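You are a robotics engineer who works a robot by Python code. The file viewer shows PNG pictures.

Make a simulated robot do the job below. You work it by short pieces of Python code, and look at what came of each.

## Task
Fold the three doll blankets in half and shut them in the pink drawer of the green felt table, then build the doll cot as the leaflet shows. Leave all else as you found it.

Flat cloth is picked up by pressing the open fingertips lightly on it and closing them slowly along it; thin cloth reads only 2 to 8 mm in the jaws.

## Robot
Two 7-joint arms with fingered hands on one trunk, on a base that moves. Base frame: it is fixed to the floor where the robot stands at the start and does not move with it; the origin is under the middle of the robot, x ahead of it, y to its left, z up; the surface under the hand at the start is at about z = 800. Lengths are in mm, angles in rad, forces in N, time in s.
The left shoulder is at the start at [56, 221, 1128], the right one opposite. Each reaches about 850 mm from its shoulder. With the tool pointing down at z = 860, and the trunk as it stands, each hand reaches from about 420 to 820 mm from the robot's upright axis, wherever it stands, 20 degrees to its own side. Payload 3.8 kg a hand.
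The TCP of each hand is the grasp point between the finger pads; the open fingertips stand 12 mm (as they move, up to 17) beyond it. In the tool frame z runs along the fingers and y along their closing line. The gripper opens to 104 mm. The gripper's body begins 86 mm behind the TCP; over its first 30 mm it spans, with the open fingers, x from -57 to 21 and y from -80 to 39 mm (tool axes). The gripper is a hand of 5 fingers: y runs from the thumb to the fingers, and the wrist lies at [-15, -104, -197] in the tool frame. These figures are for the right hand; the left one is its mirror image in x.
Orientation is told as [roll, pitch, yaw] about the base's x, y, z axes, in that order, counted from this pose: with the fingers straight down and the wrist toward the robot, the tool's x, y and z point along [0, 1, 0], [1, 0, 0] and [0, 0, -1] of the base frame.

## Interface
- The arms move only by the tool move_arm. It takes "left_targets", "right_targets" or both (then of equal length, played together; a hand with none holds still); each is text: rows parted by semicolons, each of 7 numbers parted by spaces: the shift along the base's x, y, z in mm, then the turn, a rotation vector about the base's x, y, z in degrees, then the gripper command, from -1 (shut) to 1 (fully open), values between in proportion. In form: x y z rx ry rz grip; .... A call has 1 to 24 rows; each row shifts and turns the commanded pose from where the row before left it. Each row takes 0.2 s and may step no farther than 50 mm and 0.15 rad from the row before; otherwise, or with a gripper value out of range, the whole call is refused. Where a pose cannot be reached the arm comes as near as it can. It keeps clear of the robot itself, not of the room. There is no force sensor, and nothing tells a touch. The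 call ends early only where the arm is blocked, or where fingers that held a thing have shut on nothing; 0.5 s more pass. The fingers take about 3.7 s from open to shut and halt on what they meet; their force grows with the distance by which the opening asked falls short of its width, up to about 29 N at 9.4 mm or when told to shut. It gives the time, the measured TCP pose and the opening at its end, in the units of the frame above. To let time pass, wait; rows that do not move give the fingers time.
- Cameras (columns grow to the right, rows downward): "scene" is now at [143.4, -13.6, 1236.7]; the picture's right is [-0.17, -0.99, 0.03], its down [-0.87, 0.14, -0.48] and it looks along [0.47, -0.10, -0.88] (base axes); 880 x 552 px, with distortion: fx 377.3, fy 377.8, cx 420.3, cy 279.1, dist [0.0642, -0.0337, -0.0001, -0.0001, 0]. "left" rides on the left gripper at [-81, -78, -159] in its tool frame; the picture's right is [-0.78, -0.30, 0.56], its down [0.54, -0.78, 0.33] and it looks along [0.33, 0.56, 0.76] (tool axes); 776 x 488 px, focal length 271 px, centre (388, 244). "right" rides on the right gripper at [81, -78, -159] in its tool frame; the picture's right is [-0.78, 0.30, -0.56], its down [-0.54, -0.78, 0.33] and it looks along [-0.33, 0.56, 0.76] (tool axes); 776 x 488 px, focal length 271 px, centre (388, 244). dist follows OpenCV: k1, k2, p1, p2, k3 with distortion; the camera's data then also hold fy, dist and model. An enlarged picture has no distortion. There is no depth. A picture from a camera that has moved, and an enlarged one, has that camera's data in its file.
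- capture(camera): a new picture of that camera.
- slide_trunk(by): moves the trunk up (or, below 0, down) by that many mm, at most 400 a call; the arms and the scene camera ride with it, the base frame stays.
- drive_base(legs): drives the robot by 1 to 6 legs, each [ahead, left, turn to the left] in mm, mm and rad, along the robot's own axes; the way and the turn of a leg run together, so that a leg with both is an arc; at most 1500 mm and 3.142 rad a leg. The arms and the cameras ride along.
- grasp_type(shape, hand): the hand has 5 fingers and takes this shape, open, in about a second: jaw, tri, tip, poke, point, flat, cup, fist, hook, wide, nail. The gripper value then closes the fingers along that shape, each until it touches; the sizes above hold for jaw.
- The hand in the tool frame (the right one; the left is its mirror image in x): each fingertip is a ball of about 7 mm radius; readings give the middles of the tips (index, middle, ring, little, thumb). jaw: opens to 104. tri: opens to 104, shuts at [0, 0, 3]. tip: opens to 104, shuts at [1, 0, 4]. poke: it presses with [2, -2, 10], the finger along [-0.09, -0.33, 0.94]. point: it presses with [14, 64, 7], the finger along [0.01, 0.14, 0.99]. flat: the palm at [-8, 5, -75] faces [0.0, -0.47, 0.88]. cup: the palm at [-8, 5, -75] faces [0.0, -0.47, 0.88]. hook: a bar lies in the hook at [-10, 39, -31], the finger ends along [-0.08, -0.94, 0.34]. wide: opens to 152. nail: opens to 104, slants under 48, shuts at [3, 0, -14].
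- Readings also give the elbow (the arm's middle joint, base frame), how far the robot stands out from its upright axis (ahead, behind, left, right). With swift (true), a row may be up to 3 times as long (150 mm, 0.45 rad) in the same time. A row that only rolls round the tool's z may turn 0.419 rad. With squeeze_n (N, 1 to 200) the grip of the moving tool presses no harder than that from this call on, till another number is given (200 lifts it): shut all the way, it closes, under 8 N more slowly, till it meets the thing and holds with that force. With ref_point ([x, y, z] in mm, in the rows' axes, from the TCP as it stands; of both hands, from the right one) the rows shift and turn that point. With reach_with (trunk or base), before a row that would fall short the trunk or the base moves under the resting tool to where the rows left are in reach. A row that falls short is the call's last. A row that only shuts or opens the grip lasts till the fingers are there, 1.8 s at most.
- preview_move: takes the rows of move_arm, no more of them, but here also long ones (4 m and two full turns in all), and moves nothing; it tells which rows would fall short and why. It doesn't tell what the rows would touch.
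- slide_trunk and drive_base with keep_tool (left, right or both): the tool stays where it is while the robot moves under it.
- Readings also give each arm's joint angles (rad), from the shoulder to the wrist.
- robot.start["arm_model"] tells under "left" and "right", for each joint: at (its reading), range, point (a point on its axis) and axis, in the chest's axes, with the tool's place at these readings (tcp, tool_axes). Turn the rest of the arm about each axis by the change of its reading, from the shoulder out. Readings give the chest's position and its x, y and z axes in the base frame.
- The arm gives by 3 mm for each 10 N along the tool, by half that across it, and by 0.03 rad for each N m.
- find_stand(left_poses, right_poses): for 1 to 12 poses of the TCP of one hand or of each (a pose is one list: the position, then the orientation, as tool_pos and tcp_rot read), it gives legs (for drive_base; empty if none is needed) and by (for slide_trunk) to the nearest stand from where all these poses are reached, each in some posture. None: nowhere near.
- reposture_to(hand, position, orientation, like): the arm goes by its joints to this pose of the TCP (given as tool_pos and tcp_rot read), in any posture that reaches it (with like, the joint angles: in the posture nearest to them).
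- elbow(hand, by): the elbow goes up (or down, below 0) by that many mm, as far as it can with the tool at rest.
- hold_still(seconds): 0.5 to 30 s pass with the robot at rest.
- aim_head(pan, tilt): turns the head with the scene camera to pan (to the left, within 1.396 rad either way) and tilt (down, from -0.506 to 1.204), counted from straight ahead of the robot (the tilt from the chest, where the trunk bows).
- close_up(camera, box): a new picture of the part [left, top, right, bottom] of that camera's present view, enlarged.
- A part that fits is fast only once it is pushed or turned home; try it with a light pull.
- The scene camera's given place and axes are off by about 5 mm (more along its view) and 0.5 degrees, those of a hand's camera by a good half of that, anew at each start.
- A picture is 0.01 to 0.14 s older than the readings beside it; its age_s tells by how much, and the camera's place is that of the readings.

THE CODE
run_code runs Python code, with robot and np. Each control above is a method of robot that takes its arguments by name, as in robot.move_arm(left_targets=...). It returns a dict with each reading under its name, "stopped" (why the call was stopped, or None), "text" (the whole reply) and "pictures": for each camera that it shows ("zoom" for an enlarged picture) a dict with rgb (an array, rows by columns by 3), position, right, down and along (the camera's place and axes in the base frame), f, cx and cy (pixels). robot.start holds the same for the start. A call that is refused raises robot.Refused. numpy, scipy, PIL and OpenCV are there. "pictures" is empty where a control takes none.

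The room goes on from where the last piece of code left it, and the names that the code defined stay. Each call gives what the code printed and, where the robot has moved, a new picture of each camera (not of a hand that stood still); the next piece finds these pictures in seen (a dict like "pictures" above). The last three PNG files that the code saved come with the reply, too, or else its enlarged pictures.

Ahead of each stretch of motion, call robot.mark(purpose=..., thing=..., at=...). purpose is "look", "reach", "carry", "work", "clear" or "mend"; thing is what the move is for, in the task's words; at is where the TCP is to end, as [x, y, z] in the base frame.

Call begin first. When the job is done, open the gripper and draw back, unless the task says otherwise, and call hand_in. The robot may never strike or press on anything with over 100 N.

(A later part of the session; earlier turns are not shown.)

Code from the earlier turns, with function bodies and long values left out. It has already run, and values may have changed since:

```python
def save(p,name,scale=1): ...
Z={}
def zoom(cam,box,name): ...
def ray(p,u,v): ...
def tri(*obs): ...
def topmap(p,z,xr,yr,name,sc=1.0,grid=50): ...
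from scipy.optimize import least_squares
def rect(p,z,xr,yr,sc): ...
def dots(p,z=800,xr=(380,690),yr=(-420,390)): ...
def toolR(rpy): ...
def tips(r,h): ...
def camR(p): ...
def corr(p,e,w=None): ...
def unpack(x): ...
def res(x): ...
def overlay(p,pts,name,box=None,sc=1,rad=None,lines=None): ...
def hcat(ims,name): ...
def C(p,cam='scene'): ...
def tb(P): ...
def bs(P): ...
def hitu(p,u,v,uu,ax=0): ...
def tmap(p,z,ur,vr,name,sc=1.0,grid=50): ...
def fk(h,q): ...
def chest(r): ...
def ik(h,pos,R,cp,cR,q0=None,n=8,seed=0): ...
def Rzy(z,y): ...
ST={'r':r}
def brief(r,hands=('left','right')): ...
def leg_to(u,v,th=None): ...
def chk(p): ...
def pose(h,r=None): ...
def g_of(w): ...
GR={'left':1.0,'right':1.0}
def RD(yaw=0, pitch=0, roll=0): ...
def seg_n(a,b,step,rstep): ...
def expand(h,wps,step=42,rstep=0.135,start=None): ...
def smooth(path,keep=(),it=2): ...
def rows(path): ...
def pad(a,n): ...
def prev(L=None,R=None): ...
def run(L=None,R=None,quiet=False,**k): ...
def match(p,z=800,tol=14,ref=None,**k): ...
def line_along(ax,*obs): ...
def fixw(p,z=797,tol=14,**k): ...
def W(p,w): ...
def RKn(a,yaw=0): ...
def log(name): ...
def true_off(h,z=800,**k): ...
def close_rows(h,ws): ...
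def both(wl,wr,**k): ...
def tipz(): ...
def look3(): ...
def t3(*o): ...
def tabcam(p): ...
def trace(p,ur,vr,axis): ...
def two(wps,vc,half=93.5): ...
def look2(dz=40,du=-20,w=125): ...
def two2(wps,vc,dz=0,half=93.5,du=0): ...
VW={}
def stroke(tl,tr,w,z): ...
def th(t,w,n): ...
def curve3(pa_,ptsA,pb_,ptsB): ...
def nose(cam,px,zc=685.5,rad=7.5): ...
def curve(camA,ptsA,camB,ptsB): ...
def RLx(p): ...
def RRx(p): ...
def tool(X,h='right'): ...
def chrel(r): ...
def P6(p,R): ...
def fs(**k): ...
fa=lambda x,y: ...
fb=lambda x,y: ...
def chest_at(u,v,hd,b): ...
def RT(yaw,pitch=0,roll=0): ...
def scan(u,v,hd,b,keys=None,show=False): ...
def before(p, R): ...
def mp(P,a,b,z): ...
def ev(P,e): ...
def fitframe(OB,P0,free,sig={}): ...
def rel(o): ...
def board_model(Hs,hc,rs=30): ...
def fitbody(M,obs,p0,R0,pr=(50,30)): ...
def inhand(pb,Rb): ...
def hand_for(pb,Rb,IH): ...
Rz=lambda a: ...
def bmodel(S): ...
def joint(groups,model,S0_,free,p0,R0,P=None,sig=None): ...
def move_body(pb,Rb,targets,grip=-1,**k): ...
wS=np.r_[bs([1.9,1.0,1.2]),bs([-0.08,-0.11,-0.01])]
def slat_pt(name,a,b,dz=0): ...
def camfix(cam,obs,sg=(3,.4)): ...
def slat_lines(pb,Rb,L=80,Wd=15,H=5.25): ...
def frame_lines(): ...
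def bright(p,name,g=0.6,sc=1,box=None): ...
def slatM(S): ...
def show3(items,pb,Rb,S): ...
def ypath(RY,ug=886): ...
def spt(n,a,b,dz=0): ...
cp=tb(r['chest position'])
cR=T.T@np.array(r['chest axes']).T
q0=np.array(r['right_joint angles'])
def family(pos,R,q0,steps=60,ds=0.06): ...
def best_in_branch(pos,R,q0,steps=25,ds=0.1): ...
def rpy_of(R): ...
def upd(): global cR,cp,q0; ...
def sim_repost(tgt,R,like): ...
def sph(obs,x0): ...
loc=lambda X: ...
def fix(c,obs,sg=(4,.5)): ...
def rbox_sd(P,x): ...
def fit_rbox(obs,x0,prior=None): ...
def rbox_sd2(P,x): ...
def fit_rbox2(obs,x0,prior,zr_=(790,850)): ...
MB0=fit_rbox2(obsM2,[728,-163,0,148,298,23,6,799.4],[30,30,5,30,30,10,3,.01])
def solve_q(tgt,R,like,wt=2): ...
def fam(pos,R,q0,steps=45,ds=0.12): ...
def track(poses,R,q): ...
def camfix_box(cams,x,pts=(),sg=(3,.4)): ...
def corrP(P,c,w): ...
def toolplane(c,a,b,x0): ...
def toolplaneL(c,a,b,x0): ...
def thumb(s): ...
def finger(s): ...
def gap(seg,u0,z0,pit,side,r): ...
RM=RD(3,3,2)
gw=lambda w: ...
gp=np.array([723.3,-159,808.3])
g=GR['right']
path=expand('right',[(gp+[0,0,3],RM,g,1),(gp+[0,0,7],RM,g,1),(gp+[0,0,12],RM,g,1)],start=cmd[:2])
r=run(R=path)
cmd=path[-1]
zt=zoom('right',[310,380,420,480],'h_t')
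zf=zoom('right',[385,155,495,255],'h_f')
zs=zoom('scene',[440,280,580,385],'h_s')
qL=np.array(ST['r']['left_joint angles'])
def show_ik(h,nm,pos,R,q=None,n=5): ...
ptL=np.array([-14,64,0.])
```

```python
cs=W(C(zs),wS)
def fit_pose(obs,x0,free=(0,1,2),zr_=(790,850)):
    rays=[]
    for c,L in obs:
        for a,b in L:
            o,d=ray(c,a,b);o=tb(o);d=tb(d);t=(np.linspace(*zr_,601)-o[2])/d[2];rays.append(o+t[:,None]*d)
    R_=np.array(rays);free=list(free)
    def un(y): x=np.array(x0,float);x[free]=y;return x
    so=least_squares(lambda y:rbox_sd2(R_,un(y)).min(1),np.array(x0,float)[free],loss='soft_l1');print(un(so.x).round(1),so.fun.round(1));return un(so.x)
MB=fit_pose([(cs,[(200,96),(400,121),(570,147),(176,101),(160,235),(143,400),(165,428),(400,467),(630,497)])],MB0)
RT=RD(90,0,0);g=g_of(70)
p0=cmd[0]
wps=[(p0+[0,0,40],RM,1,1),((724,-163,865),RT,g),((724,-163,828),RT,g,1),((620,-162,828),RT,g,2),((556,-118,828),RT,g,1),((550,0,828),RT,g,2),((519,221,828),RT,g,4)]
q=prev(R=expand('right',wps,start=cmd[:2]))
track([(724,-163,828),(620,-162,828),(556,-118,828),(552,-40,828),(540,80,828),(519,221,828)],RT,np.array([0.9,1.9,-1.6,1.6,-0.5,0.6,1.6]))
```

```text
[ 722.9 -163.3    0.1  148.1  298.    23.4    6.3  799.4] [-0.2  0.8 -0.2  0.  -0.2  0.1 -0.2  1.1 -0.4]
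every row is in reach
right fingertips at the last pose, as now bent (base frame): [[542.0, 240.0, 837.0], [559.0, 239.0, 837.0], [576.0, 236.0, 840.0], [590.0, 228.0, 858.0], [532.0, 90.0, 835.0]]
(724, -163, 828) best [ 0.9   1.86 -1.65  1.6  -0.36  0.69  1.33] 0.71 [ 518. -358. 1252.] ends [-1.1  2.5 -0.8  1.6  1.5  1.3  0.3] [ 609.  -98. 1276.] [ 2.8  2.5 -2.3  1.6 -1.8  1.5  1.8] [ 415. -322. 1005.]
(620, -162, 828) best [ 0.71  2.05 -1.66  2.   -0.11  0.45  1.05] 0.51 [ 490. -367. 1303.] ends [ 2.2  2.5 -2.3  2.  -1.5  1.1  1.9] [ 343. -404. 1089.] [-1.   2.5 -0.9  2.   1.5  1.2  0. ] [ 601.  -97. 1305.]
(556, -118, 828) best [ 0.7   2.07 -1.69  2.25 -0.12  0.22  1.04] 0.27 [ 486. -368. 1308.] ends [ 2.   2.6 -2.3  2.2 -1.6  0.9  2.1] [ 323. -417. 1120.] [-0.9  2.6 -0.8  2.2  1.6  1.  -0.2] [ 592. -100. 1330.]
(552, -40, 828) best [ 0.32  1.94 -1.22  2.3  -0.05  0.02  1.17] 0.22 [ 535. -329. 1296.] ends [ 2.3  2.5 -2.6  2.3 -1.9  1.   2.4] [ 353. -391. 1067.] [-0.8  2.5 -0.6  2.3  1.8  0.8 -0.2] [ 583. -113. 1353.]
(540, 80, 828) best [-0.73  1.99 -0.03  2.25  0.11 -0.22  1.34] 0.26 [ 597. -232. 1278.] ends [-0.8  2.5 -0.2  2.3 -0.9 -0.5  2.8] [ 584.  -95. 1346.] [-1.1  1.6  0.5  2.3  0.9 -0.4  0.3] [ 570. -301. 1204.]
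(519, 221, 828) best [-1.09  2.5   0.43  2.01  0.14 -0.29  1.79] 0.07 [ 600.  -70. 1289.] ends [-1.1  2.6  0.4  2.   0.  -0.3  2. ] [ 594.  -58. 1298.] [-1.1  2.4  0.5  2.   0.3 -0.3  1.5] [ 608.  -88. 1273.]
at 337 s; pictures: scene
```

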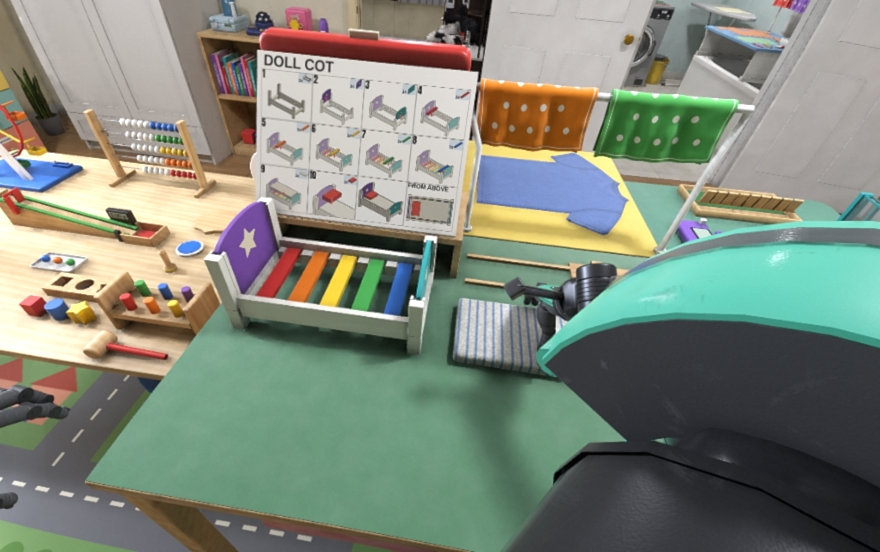

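```python
robot.mark(purpose='mend',thing='mattress',at=list(bs([722,-163,828])))
path=expand('right',[(p0+[0,0,22],RM,gw(131),1),(p0+[0,-1,45],RD(9,3,2),gw(131),1)],start=cmd[:2])
r=run(R=path); cmd=path[-1]
r=robot.grasp_type(shape='tri',hand='right'); GR['right']=1.0; ST['r']=r
robot.mark(purpose='reach',thing='mattress',at=list(bs([721,-163,828])))
path=expand('right',[((721,-163,858),RD(75,0,0),g_of(72)),((721,-163,838),RT,g_of(70))],start=cmd[:2])
q=prev(R=path)
if 'every row is in reach' in q['text']:
    r=run(R=path); cmd=path[-1]; print(r['right_fingertips'])
    zs=zoom('scene',[440,240,600,385],'h_s')
    zr=zoom('right',[250,170,520,440],'h_r');bright(zr,'h_r.png',0.7)
```

```text
t 337.9 stopped stopped in row 2 (right hand): the held thing left the tool; the commanded pose is now the measured one base [130.4, -34.2, 0.763] tb [133.4 -19.7]
right uvz [ 723.2 -160.2  865.2] rot [0.028, 0.052, 0.047] w 132.3 q [1.136, 2.073, -1.744, 2.15, 0.67, -0.611, 1.393] elb [ 465. -392. 1269.]
  err right [-0.1 -0.2 -0.1] [-0.4 -0.1 -0. ]
every row is in reach
right fingertips at the last pose, as now bent (base frame): [[696.0, -182.0, 834.0], [714.0, -182.0, 834.0], [723.0, -251.0, 888.0], [734.0, -254.0, 895.0], [691.0, -301.0, 837.0]]
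t 341.4 stopped None base [130.5, -34.2, 0.763] tb [133.5 -19.7]
right uvz [ 721.  -163.7  837.6] rot [-0.007, 0.0, 1.468] w 70.0 q [-0.099, 1.995, -0.997, 1.639, 0.377, 0.689, 0.826] elb [ 557. -293. 1311.]
  err right [ 0.  -0.7 -0.4] [ 0.  -0.4  0.4]
[[7.8, 40.7, 4.4], [-9.3, 40.3, 4.1], [-25.1, -6.7, -55.4], [-37.2, -8.5, -62.2], [0.4, -40.6, 4.1]]
at 341 s; pictures: scene, right, h_s.png, h_r.png
```

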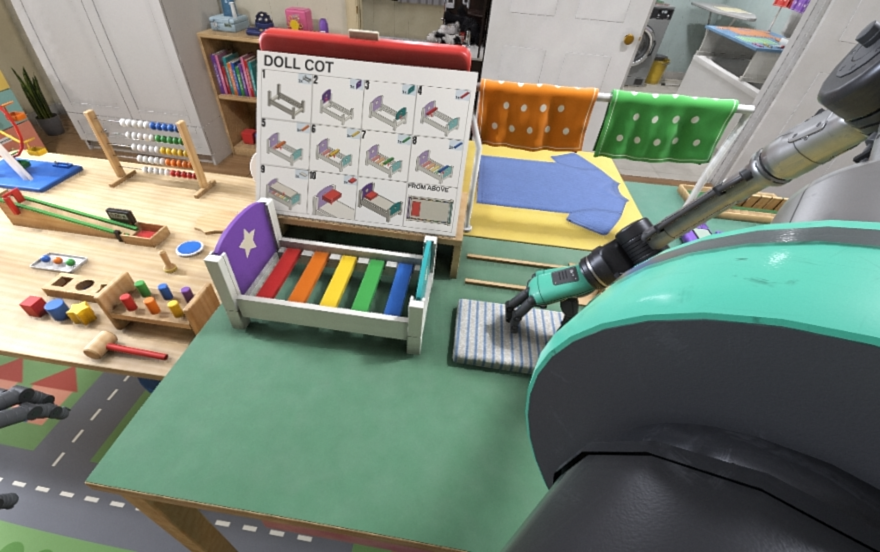

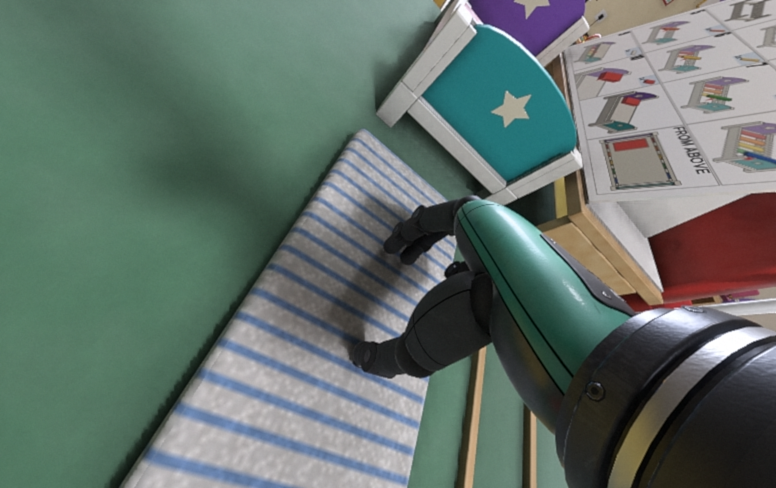

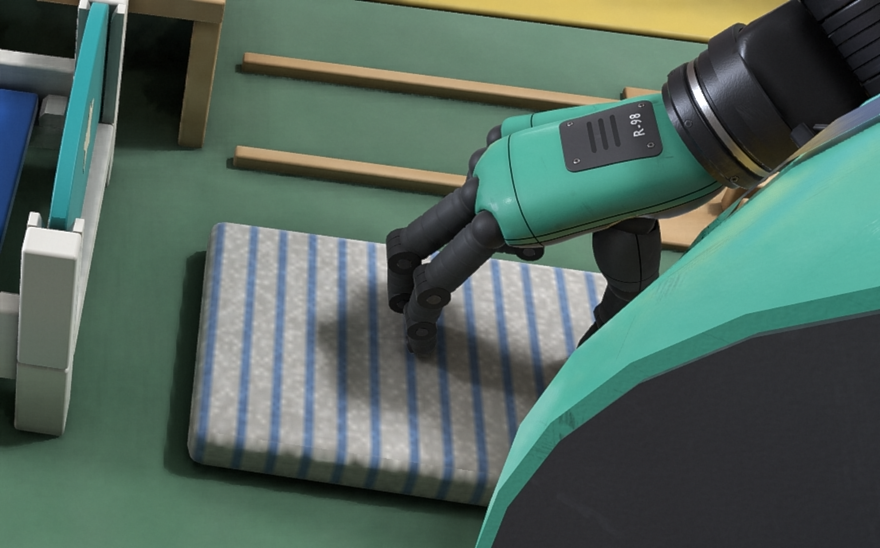

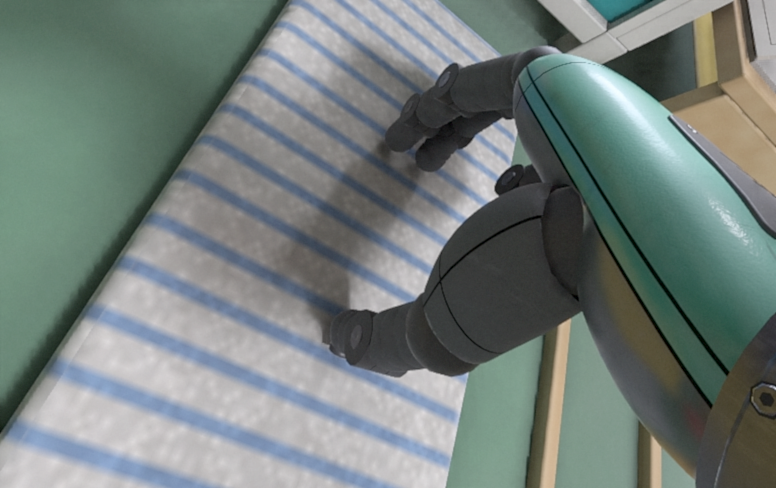

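```python
robot.mark(purpose='carry',thing='mattress',at=list(bs([519,221,829])))
g=g_of(70)
path=expand('right',[((721,-163,832),RT,g,1),((721,-163,828.5),RT,g,1),((710,-163,828.5),RT,g,1),((690,-163,828.5),RT,g,1),((670,-163,828.5),RT,g,1)],start=cmd[:2])
r=run(R=path); cmd=path[-1]; print(r['right_fingertips'])
zs=zoom('scene',[440,240,600,395],'h_s')
```

```text
t 342.9 stopped None base [130.4, -34.1, 0.763] tb [133.3 -19.6]
right uvz [ 672.6 -161.8  834.7] rot [-0.016, -0.005, 1.464] w 61.9 q [0.023, 2.046, -1.154, 1.831, 0.48, 0.593, 0.663] elb [ 544. -302. 1327.]
  err right [2.6 1.2 6.2] [ 0.3 -0.9  0.2]
[[8.8, 40.0, 4.0], [-9.1, 38.8, 3.9], [-25.1, -6.6, -60.6], [-35.9, -7.7, -66.5], [-3.2, -38.3, 2.8]]
at 343 s; pictures: scene, right, h_s.png
```

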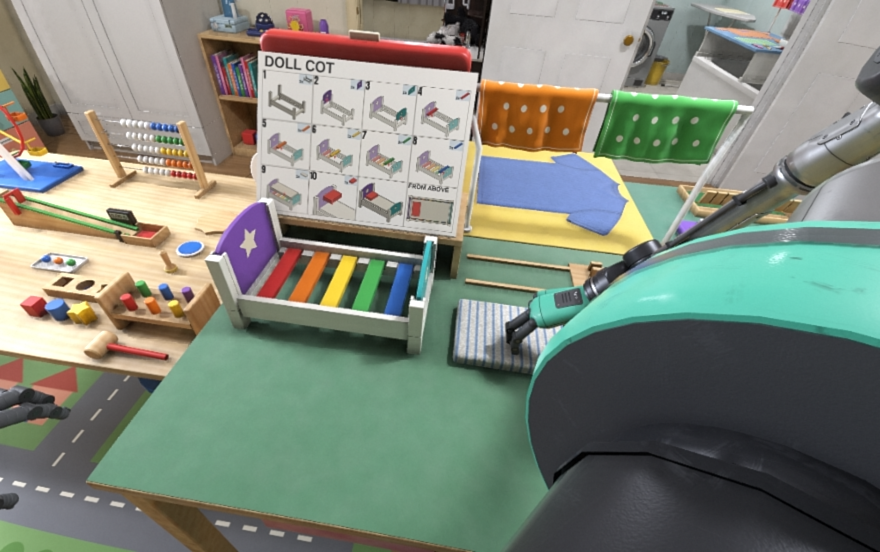

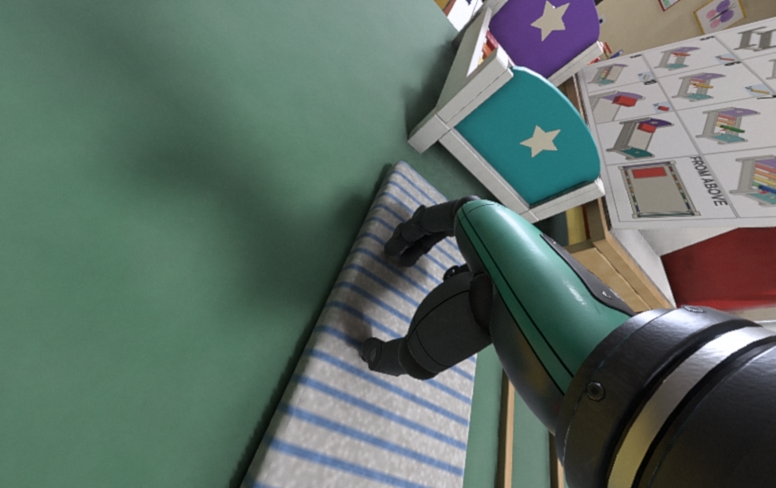

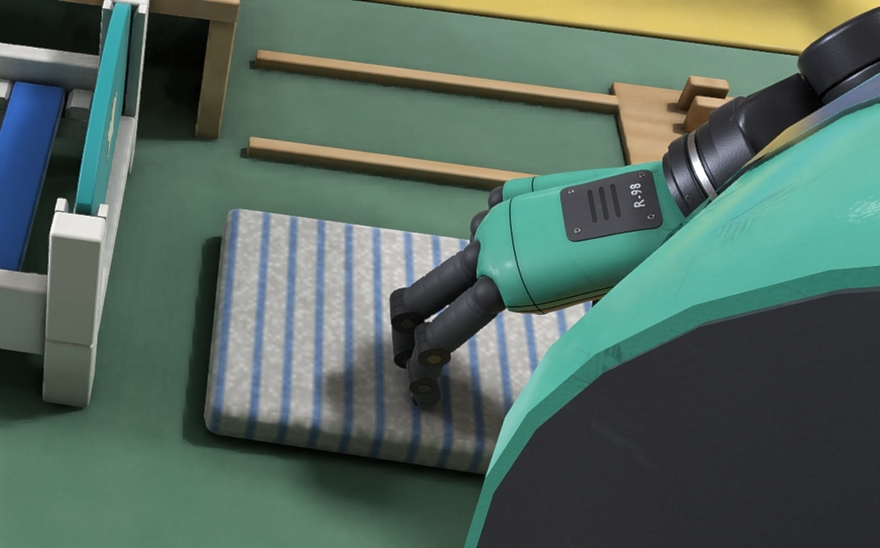

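```python
robot.mark(purpose='mend',thing='mattress',at=list(bs([815,-163,817])))
path=expand('right',[((674,-163,848),RT,g_of(75),1),((740,-163,855),RD(88,0,0),g_of(85),2)],start=cmd[:2])
r=run(R=path); cmd=path[-1]
r=robot.grasp_type(shape='jaw',hand='right'); GR['right']=1.0; ST['r']=r
RQ=RD(87.3,0,0);g=g_of(95)
path=expand('right',[((800,-163,848),RQ,g,2),((816,-163,832),RQ,g,1),((816,-163,817),RQ,g,1)],start=cmd[:2])
r=run(R=path); cmd=path[-1]; print(r['right_fingertips'])
zs=zoom('scene',[440,230,600,385],'h_s')
zr=zoom('right',[250,170,520,440],'h_r');bright(zr,'h_r.png',0.7)
```

```text
t 344.2 stopped None base [130.4, -34.2, 0.763] tb [133.4 -19.7]
right uvz [ 739.5 -163.1  855.1] rot [-0.007, -0.002, 1.424] w 87.1 q [-0.117, 2.023, -0.967, 1.606, 0.389, 0.716, 0.888] elb [ 557. -288. 1319.]
  err right [-0.5 -0.1  0.1] [ 0.1 -0.4 -0.1]
t 346.8 stopped None base [130.4, -34.2, 0.763] tb [133.4 -19.7]
right uvz [ 815.9 -162.8  817.5] rot [-0.007, 0.0, 1.414] w 96.2 q [-0.634, 1.747, -0.29, 1.138, 0.045, 0.852, 1.157] elb [ 577. -288. 1232.]
  err right [-0.1  0.2  0.5] [-0.  -0.4 -0. ]
[[5.8, 51.0, 4.9], [-10.8, 55.2, 4.3], [-28.0, 55.0, 0.7], [-42.7, 54.5, -18.0], [0.7, -54.5, 2.5]]
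at 347 s; pictures: scene, right, h_s.png, h_r.png
```

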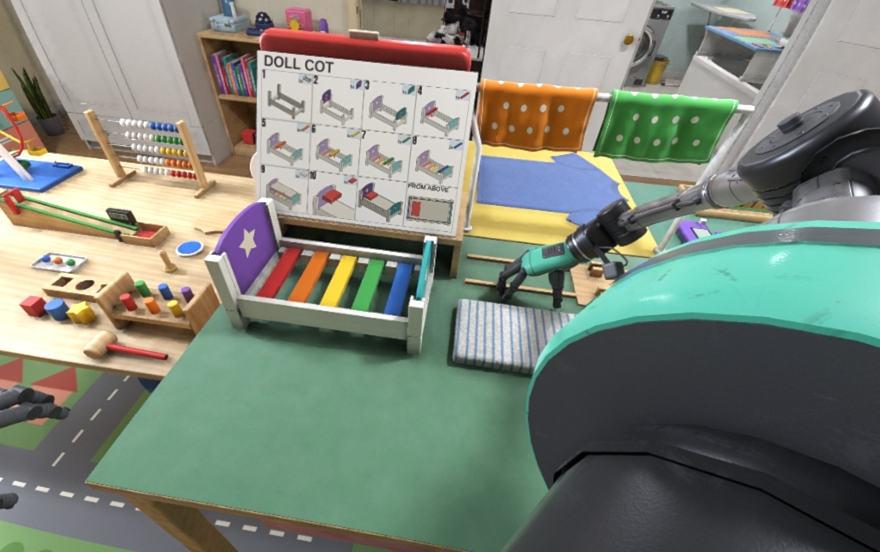

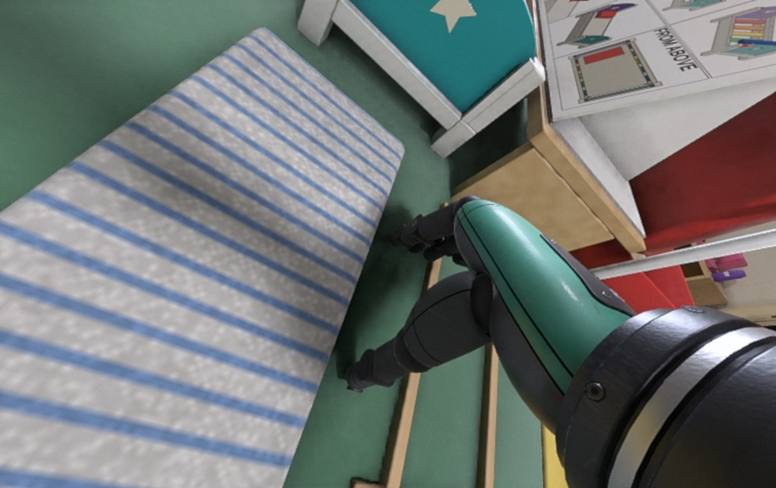

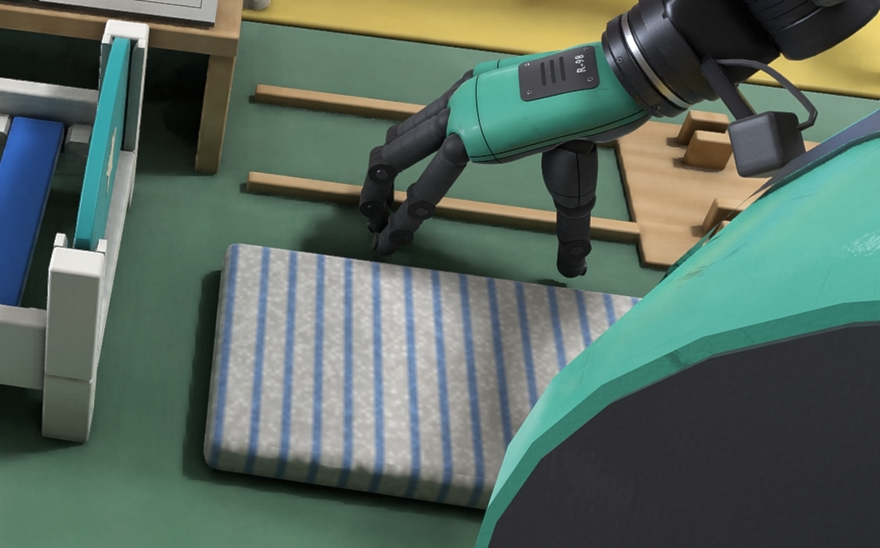

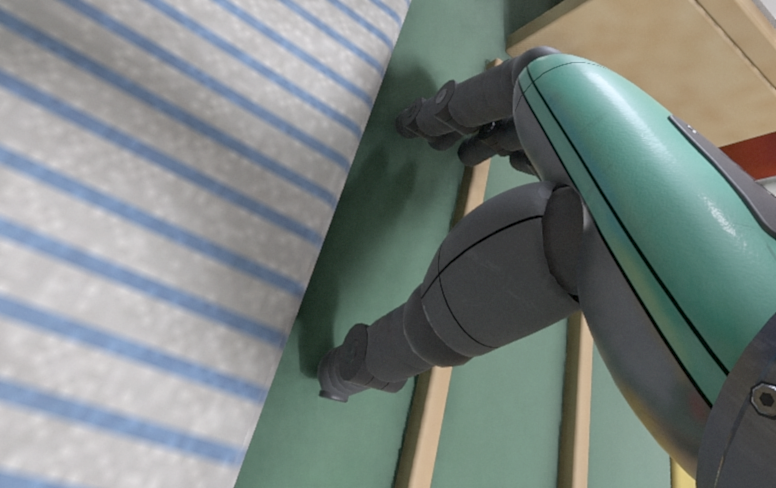

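```python
robot.mark(purpose='carry',thing='mattress',at=list(bs([609,-163,817])))
path=expand('right',[((806,-163,816.5),RQ,g,1),((790,-163,816.5),RQ,g,1),((630,-163,816.5),RQ,g,6),((615,-163,816.5),RQ,g,1),((609,-163,816.5),RQ,g,1)],start=cmd[:2])
q=prev(R=path)
if 'every row is in reach' in q['text']:
    r=run(R=path); cmd=path[-1]; print(r['right_fingertips'])
    zs=zoom('scene',[400,300,600,480],'h_s')
```

```text
every row is in reach
right fingertips at the last pose, as now bent (base frame): [[589.0, -178.0, 811.0], [607.0, -176.0, 812.0], [623.0, -179.0, 815.0], [638.0, -181.0, 834.0], [579.0, -283.0, 813.0]]
t 349.2 stopped None base [130.4, -34.2, 0.763] tb [133.4 -19.7]
right uvz [ 609.2 -163.3  816.4] rot [-0.007, -0.002, 1.415] w 94.1 q [0.129, 2.056, -1.335, 2.025, 0.7, 0.475, 0.38] elb [ 533. -315. 1329.]
  err right [ 0.2 -0.3 -0.1] [ 0.1 -0.4  0. ]
[[6.2, 53.9, 4.4], [-10.8, 55.2, 4.3], [-28.0, 55.0, 0.7], [-43.9, 53.5, -18.4], [0.7, -54.5, 2.5]]
at 349 s; pictures: scene, right, h_s.png
```

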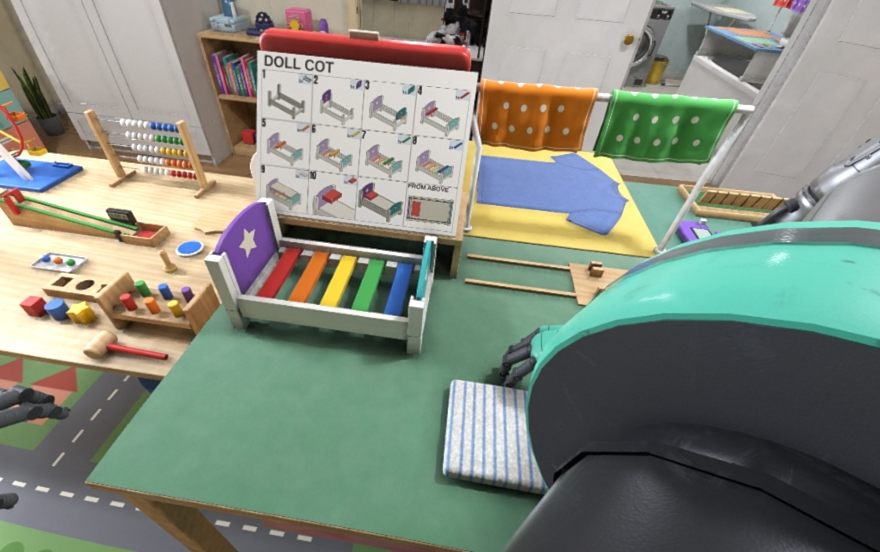

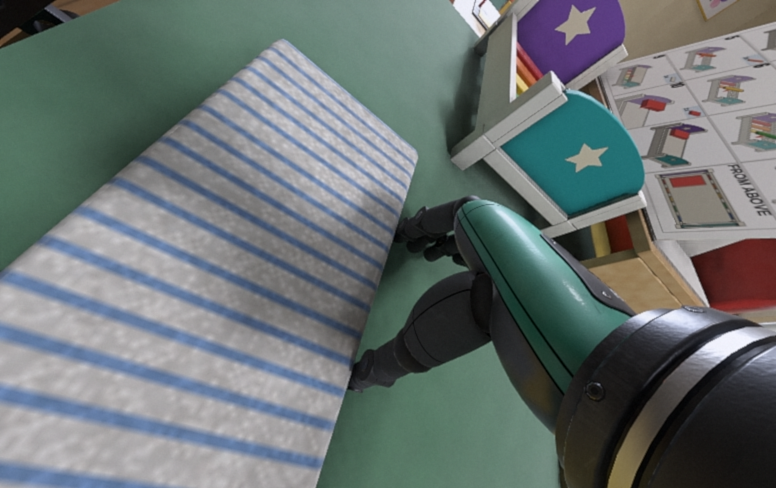

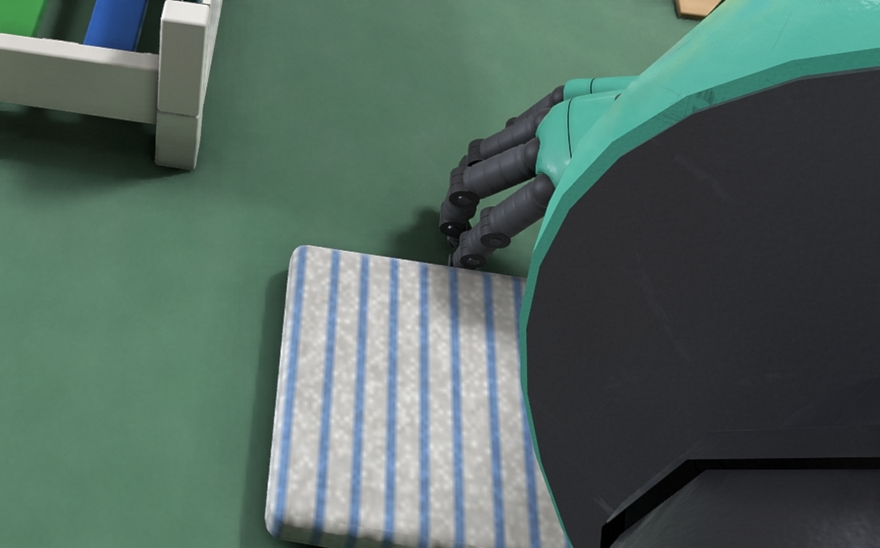

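```python
cs=W(C(zs),wS)
MB=fit_pose([(cs,[(315,247),(420,261),(524,278),(291,255),(280,370),(265,520),(275,538),(340,547)])],[527,-163,0,*MB0[3:]])
RU=RD(90,-3,0);g=1.0;uP=MB[0]+11-2
path1=smooth(expand('right',[((616,-166,838),RQ,g_of(100),1),((600,-220,855),RD(88,-1,0),g),((uP,-378,850),RU,g),((uP,-384,832),RU,g,1),((uP,-384,817),RU,g,1)],start=cmd[:2]),keep=(1,),it=1)
path2=expand('right',[((uP,-372,817),RU,g,1),((uP,-350,817),RU,g,1),((uP,-10,817),RU,g,10),((uP,9,817),RU,g,1)],start=path1[-1][:2])
print(len(path1),len(path2))
q=prev(R=path1+path2[1:])
```

```text
[ 529.8 -164.3    0.2  148.1  298.    23.4    6.3  799.4] [-0.6  0.4 -0.3  0.1 -0.3  0.1  0.2 -0.7]
11 14
every row is in reach
right fingertips at the last pose, as now bent (base frame): [[536.0, 4.0, 815.0], [553.0, 3.0, 816.0], [570.0, 1.0, 819.0], [585.0, -2.0, 838.0], [530.0, -105.0, 811.0]]
at 349 s; pictures: scene
```

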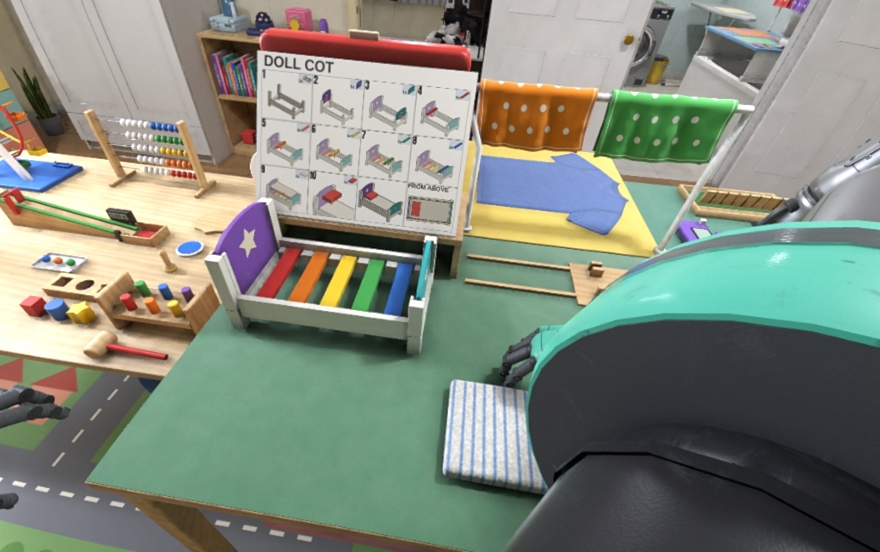

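```python
print([(k,v['rgb'].shape[:2],tb(v['position']).round().tolist()) for k,v in Z.items()][:80])
c=C(robot.start['pictures']['scene'])
box=[[bs([u,v,z]) for u,v in[(400,-420),(600,-420),(600,-570),(400,-570),(400,-420)]] for z in(800,)]
overlay(c,[],'o1.png',lines=box)
save(VW['mg0'],'o2.png')
```

```text
[('leaf', (548, 880), [-16.0, -163.0, 1350.0]), ('leaf1', (548, 880), [172.0, 19.0, 1284.0]), ('leaf2', (548, 880), [246.0, 15.0, 1354.0]), ('leaf3', (548, 880), [172.0, 19.0, 1284.0]), ('leaf4', (548, 880), [172.0, 19.0, 1284.0]), ('frame', (548, 880), [172.0, 19.0, 1284.0]), ('parts', (548, 880), [172.0, 19.0, 1284.0]), ('boards', (548, 880), [172.0, 19.0, 1284.0]), ('pillow', (548, 880), [172.0, 19.0, 1284.0]), ('za', (488, 776), [199.0, 11.0, 1000.0]), ('zb', (488, 776), [118.0, -86.0, 857.0]), ('zc', (488, 776), [427.0, -197.0, 1104.0]), ('zd', (488, 776), [427.0, -264.0, 1110.0]), ('ze', (548, 880), [-18.0, -164.0, 1350.0]), ('knob1', (548, 880), [12.0, 286.0, 1252.0]), ('knob2', (488, 776), [311.0, 124.0, 1082.0]), ('frame2', (548, 880), [12.0, 286.0, 1252.0]), ('k3', (488, 776), [235.0, 52.0, 910.0]), ('k4', (488, 776), [235.0, 52.0, 910.0]), ('parts2', (548, 880), [12.0, 286.0, 1251.0]), ('k5', (548, 880), [12.0, 286.0, 1251.0]), ('k6', (488, 776), [300.0, 53.0, 883.0]), ('redbox', (488, 776), [30.0, 53.0, 886.0]), ('zy', (548, 880), [-21.0, 312.0, 1350.0]), ('Yframe', (548, 880), [-16.0, -164.0, 1350.0]), ('Yparts', (548, 880), [-16.0, -164.0, 1350.0]), ('Yframe2', (548, 880), [-16.0, -163.0, 1350.0]), ('Yparts2', (548, 880), [-16.0, -163.0, 1350.0]), ('zb2', (488, 776), [135.0, -94.0, 927.0]), ('za2', (488, 776), [199.0, 12.0, 1000.0]), ('zl', (488, 776), [195.0, 30.0, 754.0]), ('zr', (488, 776), [122.0, -145.0, 961.0]), ('F1', (548, 880), [-16.0, -163.0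, 1350.0]), ('P1', (548, 880), [-16.0, -163.0, 1350.0]), ('F2', (548, 880), [258.0, -30.0, 1355.0]), ('P2', (548, 880), [258.0, -30.0, 1355.0]), ('R1a', (488, 776), [589.0, -100.0, 1157.0]), ('R1b', (488, 776), [589.0, -100.0, 1157.0]), ('L1a', (488, 776), [284.0, 376.0, 1012.0]), ('F3', (548, 880), [245.0, -20.0, 1355.0]), ('R2a', (488, 776), [583.0, -48.0, 1157.0]), ('L2a', (488, 776), [220.0, 385.0, 1012.0]), ('G1', (548, 880), [245.0, -20.0, 1355.0]), ('G2', (488, 776), [583.0, -48.0, 1157.0]), ('G3', (488, 776), [583.0, -48.0, 1157.0]), ('B1', (488, 776), [790.0, -279.0, 1029.0]), ('B2', (548, 880), [245.0, 15.0, 1355.0]), ('B1s', (488, 776), [874.0, -261.0, 1105.0]), ('P3', (548, 880), [245.0, -20.0, 1355.0]), ('Hr', (488, 776), [779.0, -286.0, 951.0]), ('Hs', (548, 880), [245.0, 15.0, 1354.0]), ('Hl', (488, 776), [221.0, 384.0, 1012.0]), ('Hr1', (488, 776), [657.0, -23.0, 1148.0]), ('Hr2', (488, 776), [657.0, -23.0, 1148.0]), ('Hs1', (548, 880), [245.0, 14.0, 1356.0]), ('La', (488, 776), [221.0, 384.0, 1012.0]), ('Lb', (488, 776), [221.0, 384.0, 1012.0]), ('SL1', (488, 776), [789.0, -281.0, 1076.0]), ('SL2', (548, 880), [245.0, 15.0, 1355.0]), ('M1', (488, 776), [789.0, -281.0, 1076.0]), ('L1z', (488, 776), [713.0, -260.0, 1048.0]), ('L1zs', (548, 880), [246.0, 15.0, 1354.0]), ('h_s', (548, 880), [246.0, 15.0, 1354.0]), ('h_r', (488, 776), [730.0, -237.0, 977.0]), ('h_s2', (548, 880), [245.0, 16.0, 1354.0]), ('h_r2', (488, 776), [617.0, 59.0, 1048.0]), ('h_r3', (488, 776), [617.0, 59.0, 1048.0]), ('h_c', (548, 880), [245.0, 15.0, 1354.0]), ('h_t', (488, 776), [649.0, -87.0, 987.0]), ('h_y', (548, 880), [245.0, 15.0, 1354.0]), ('h_r4', (488, 776), [618.0, 124.0, 1026.0]), ('h_s3', (548, 880), [245.0, 15.0, 1355.0]), ('h_l2', (488, 776), [221.0, 384.0, 1012.0]), ('h_r5',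 (488, 776), [618.0, 73.0, 993.0]), ('h_m', (488, 776), [618.0, -46.0, 962.0]), ('m_r', (488, 776), [614.0, 53.0, 1051.0]), ('m_r2', (488, 776), [614.0, 53.0, 1051.0]), ('m_s', (548, 880), [245.0, 15.0, 1355.0]), ('h_f', (488, 776), [649.0, -87.0, 987.0]), ('h_l', (488, 776), [221.0, 384.0, 1012.0])]
at 349 s; pictures: o1.png, o2.png
```

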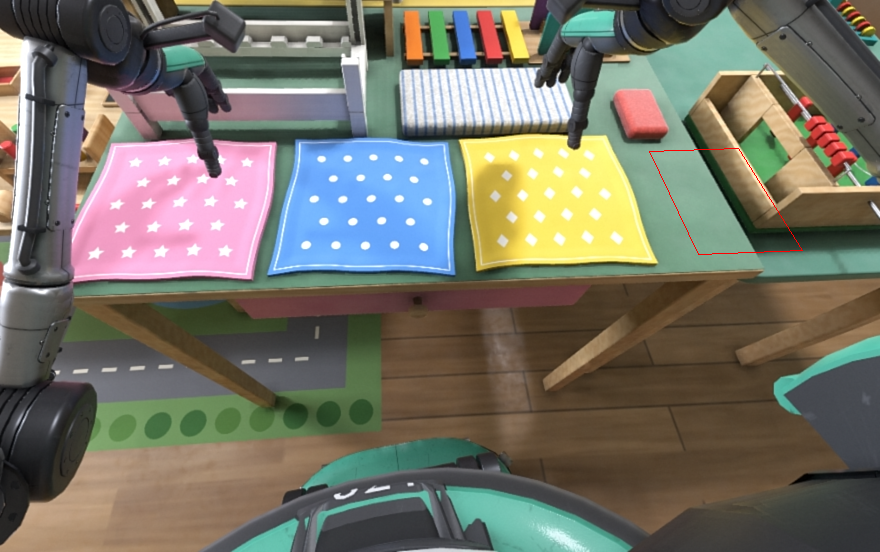

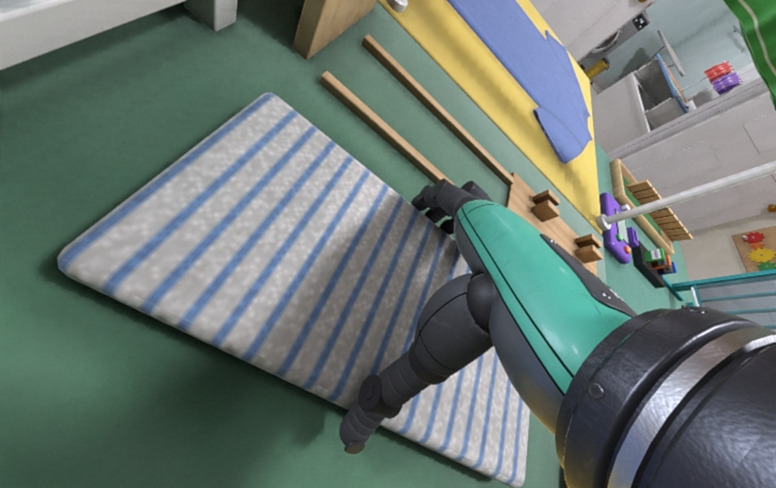

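```python
uP=517.5
path1=smooth(expand('right',[((616,-166,838),RQ,g_of(100),1),((595,-220,855),RD(88,-1,0),g),((uP,-378,850),RU,g),((uP,-385,832),RU,g,1),((uP,-385,818),RU,g,1)],start=cmd[:2]),keep=(1,),it=1)
path2=expand('right',[((uP,-373,818),RU,g,1),((uP,-352,818),RU,g,1),((uP,-200,818),RU,g,5)],start=path1[-1][:2])
path2=[(p[0],p[1],g) for p in path2]
q=prev(R=path1+expand('right',[((uP,9,818),RU,g,10)],start=path1[-1][:2])[1:])
if 'every row is in reach' in q['text']:
    robot.mark(purpose='reach',thing='mattress',at=list(bs([uP,-385,818])))
    r=run(R=path1); cmd=path1[-1]; print(r['right_fingertips'])
    zr=zoom('right',[200,100,560,440],'h_r');bright(zr,'h_r.png',0.7)
```

```text
every row is in reach
right fingertips at the last pose, as now bent (base frame): [[515.0, 7.0, 816.0], [532.0, 6.0, 817.0], [549.0, 4.0, 820.0], [563.0, 1.0, 839.0], [509.0, -102.0, 812.0]]
t 351.6 stopped None base [130.4, -34.2, 0.763] tb [133.4 -19.7]
right uvz [ 517.5 -384.8  817.5] rot [-0.007, -0.056, 1.457] w 99.0 q [0.276, 1.957, -2.103, 1.653, 0.744, 1.126, -0.03] elb [ 519. -345. 1299.]
  err right [-0.   0.2 -0.5] [ 0.2 -0.4 -0.3]
[[5.1, 54.5, 3.1], [-10.7, 58.6, 4.1], [-27.7, 59.8, -0.4], [-42.7, 57.9, -18.4], [-0.3, -60.3, 1.3]]
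at 352 s; pictures: scene, right, h_r.png
```

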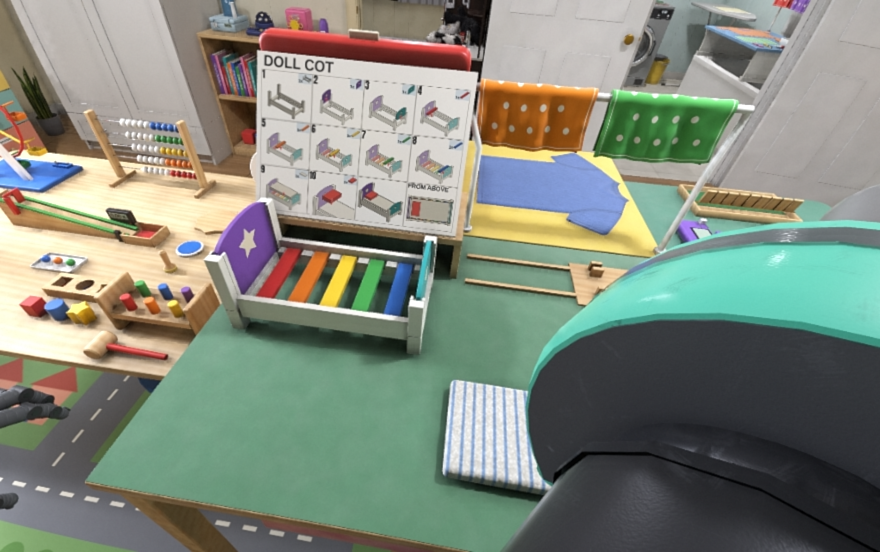

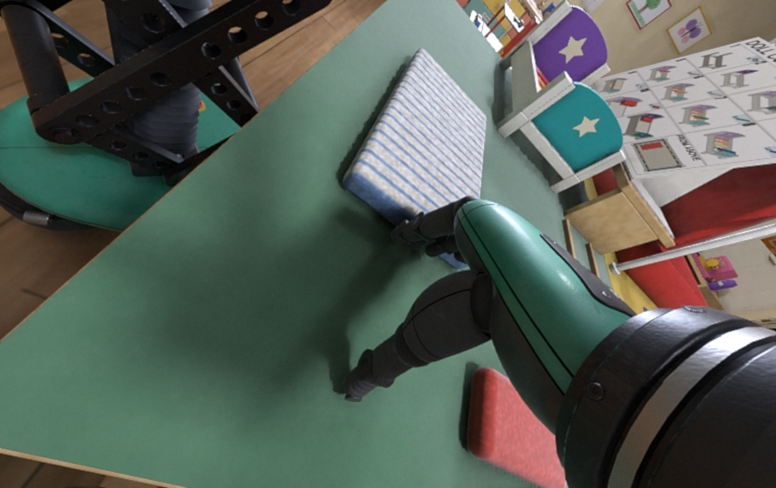

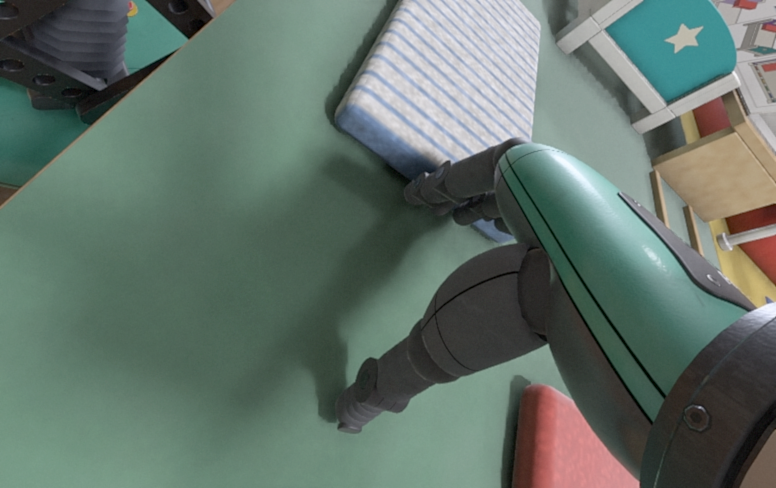

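```python
VW['Pil1']=seen['right']; VW['Pil1z']=zoom('right',[440,340,600,488],'pil1')
uP=513
robot.mark(purpose='carry',thing='mattress',at=list(bs([uP,9,818])))
path2=expand('right',[((uP,-378,818),RU,g,1),((uP,-360,818),RU,g,1),((uP,-200,818),RU,g,5)],start=cmd[:2])
r=run(R=path2); cmd=path2[-1]; print(r['right_fingertips'])
zs=zoom('scene',[300,320,560,510],'h_s')
```

```text
t 353.5 stopped None base [130.4, -34.2, 0.763] tb [133.4 -19.7]
right uvz [ 512.7 -200.2  817.7] rot [-0.007, -0.051, 1.464] w 99.0 q [0.309, 2.108, -1.737, 2.19, 0.803, 0.564, -0.017] elb [ 506. -338. 1338.]
  err right [-0.3 -0.2 -0.3] [-0.1 -0.4  0.1]
[[5.7, 56.1, 3.9], [-10.7, 58.6, 4.1], [-27.7, 59.8, -0.4], [-42.7, 57.9, -18.4], [-0.3, -60.3, 1.3]]
at 354 s; pictures: scene, right, pil1.png, h_s.png
```

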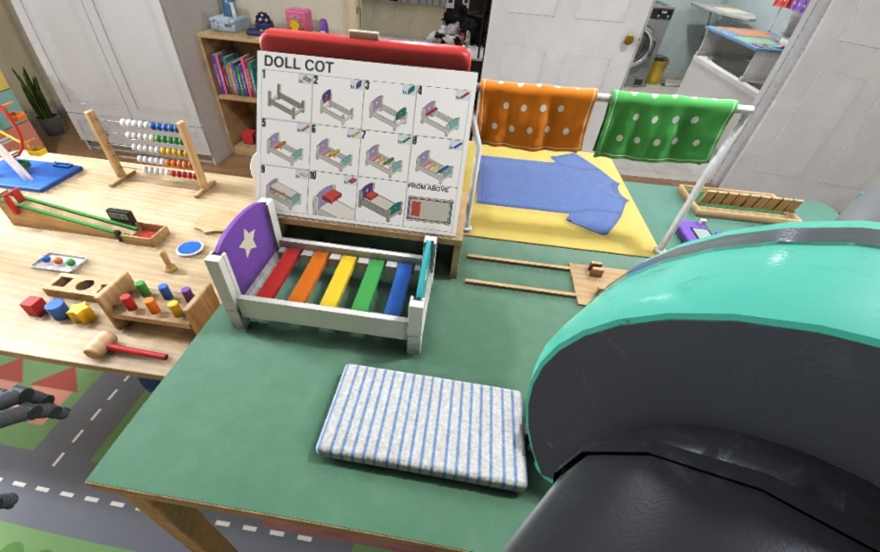

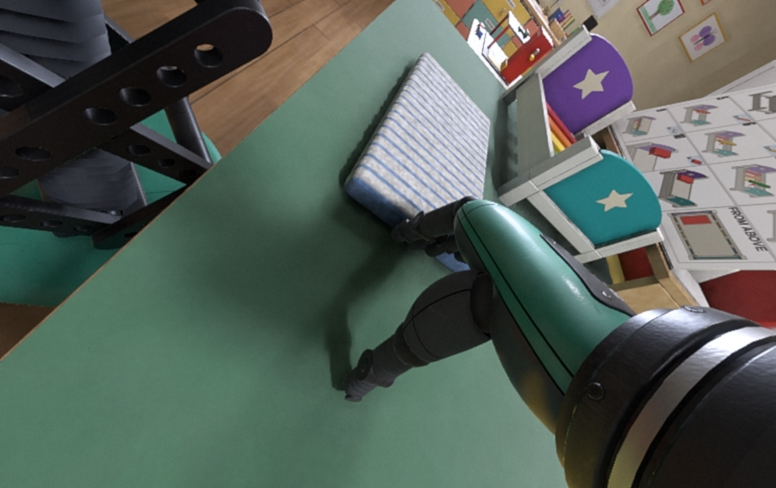

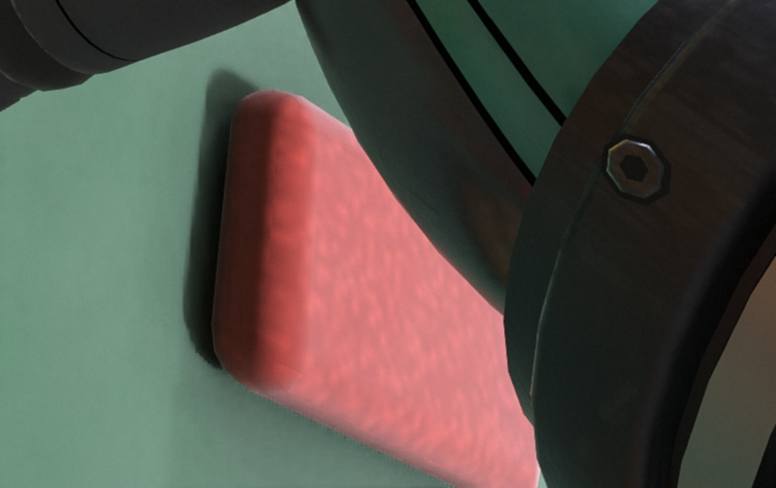

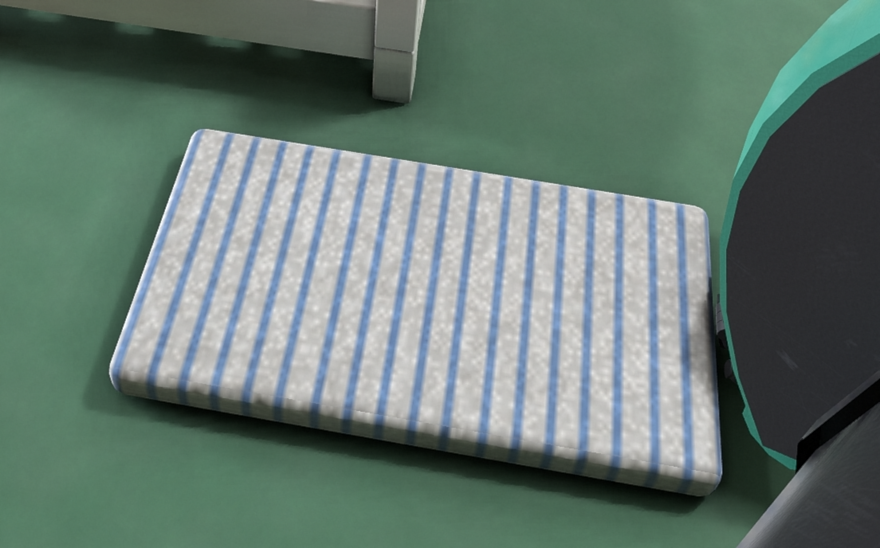

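```python
cs=W(C(zs),wS)
MB=fit_pose([(cs,[(210,129),(450,168),(695,206),(190,138),(150,255),(109,372),(120,393),(400,444),(700,496),(722,478),(711,225)])],[527,15,0,*MB0[3:]],free=(0,1,2,3,4))
vE=-200+(221.2-MB[1]);print(vE)
path2=expand('right',[((uP,-185,818),RU,g,1),((uP,vE-14,818),RU,g,6),((uP,vE,818),RU,g,1)],start=cmd[:2])
q=prev(R=path2)
if 'every row is in reach' in q['text']:
    r=run(R=path2); cmd=path2[-1]; print(r['right_fingertips'])
    zs=zoom('scene',[180,300,460,490],'h_s')
```

```text
[527.1  17.1  -0.3 148.  296.7  23.4   6.3 799.4] [ 0.2 -0.3  0.1  0.5 -0.4 -0.1 -0.   0.4 -0.2 -0.7  0.6]
4.070757462050636
every row is in reach
right fingertips at the last pose, as now bent (base frame): [[510.0, 4.0, 816.0], [527.0, 5.0, 817.0], [544.0, 4.0, 821.0], [559.0, -1.0, 840.0], [503.0, -112.0, 814.0]]
t 355.7 stopped None base [130.5, -34.1, 0.763] tb [133.4 -19.6]
right uvz [512.9   4.  817.7] rot [-0.005, -0.052, 1.459] w 99.0 q [1.379, 1.831, -2.18, 2.363, 0.824, -0.255, 0.112] elb [ 510. -367. 1215.]
  err right [-0.1 -0.1 -0.3] [-0.  -0.3 -0.1]
[[5.7, 56.1, 3.9], [-10.7, 58.6, 4.1], [-27.3, 59.5, 1.0], [-42.7, 57.9, -18.4], [-0.3, -60.3, 1.3]]
at 356 s; pictures: scene, right, h_s.png
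```

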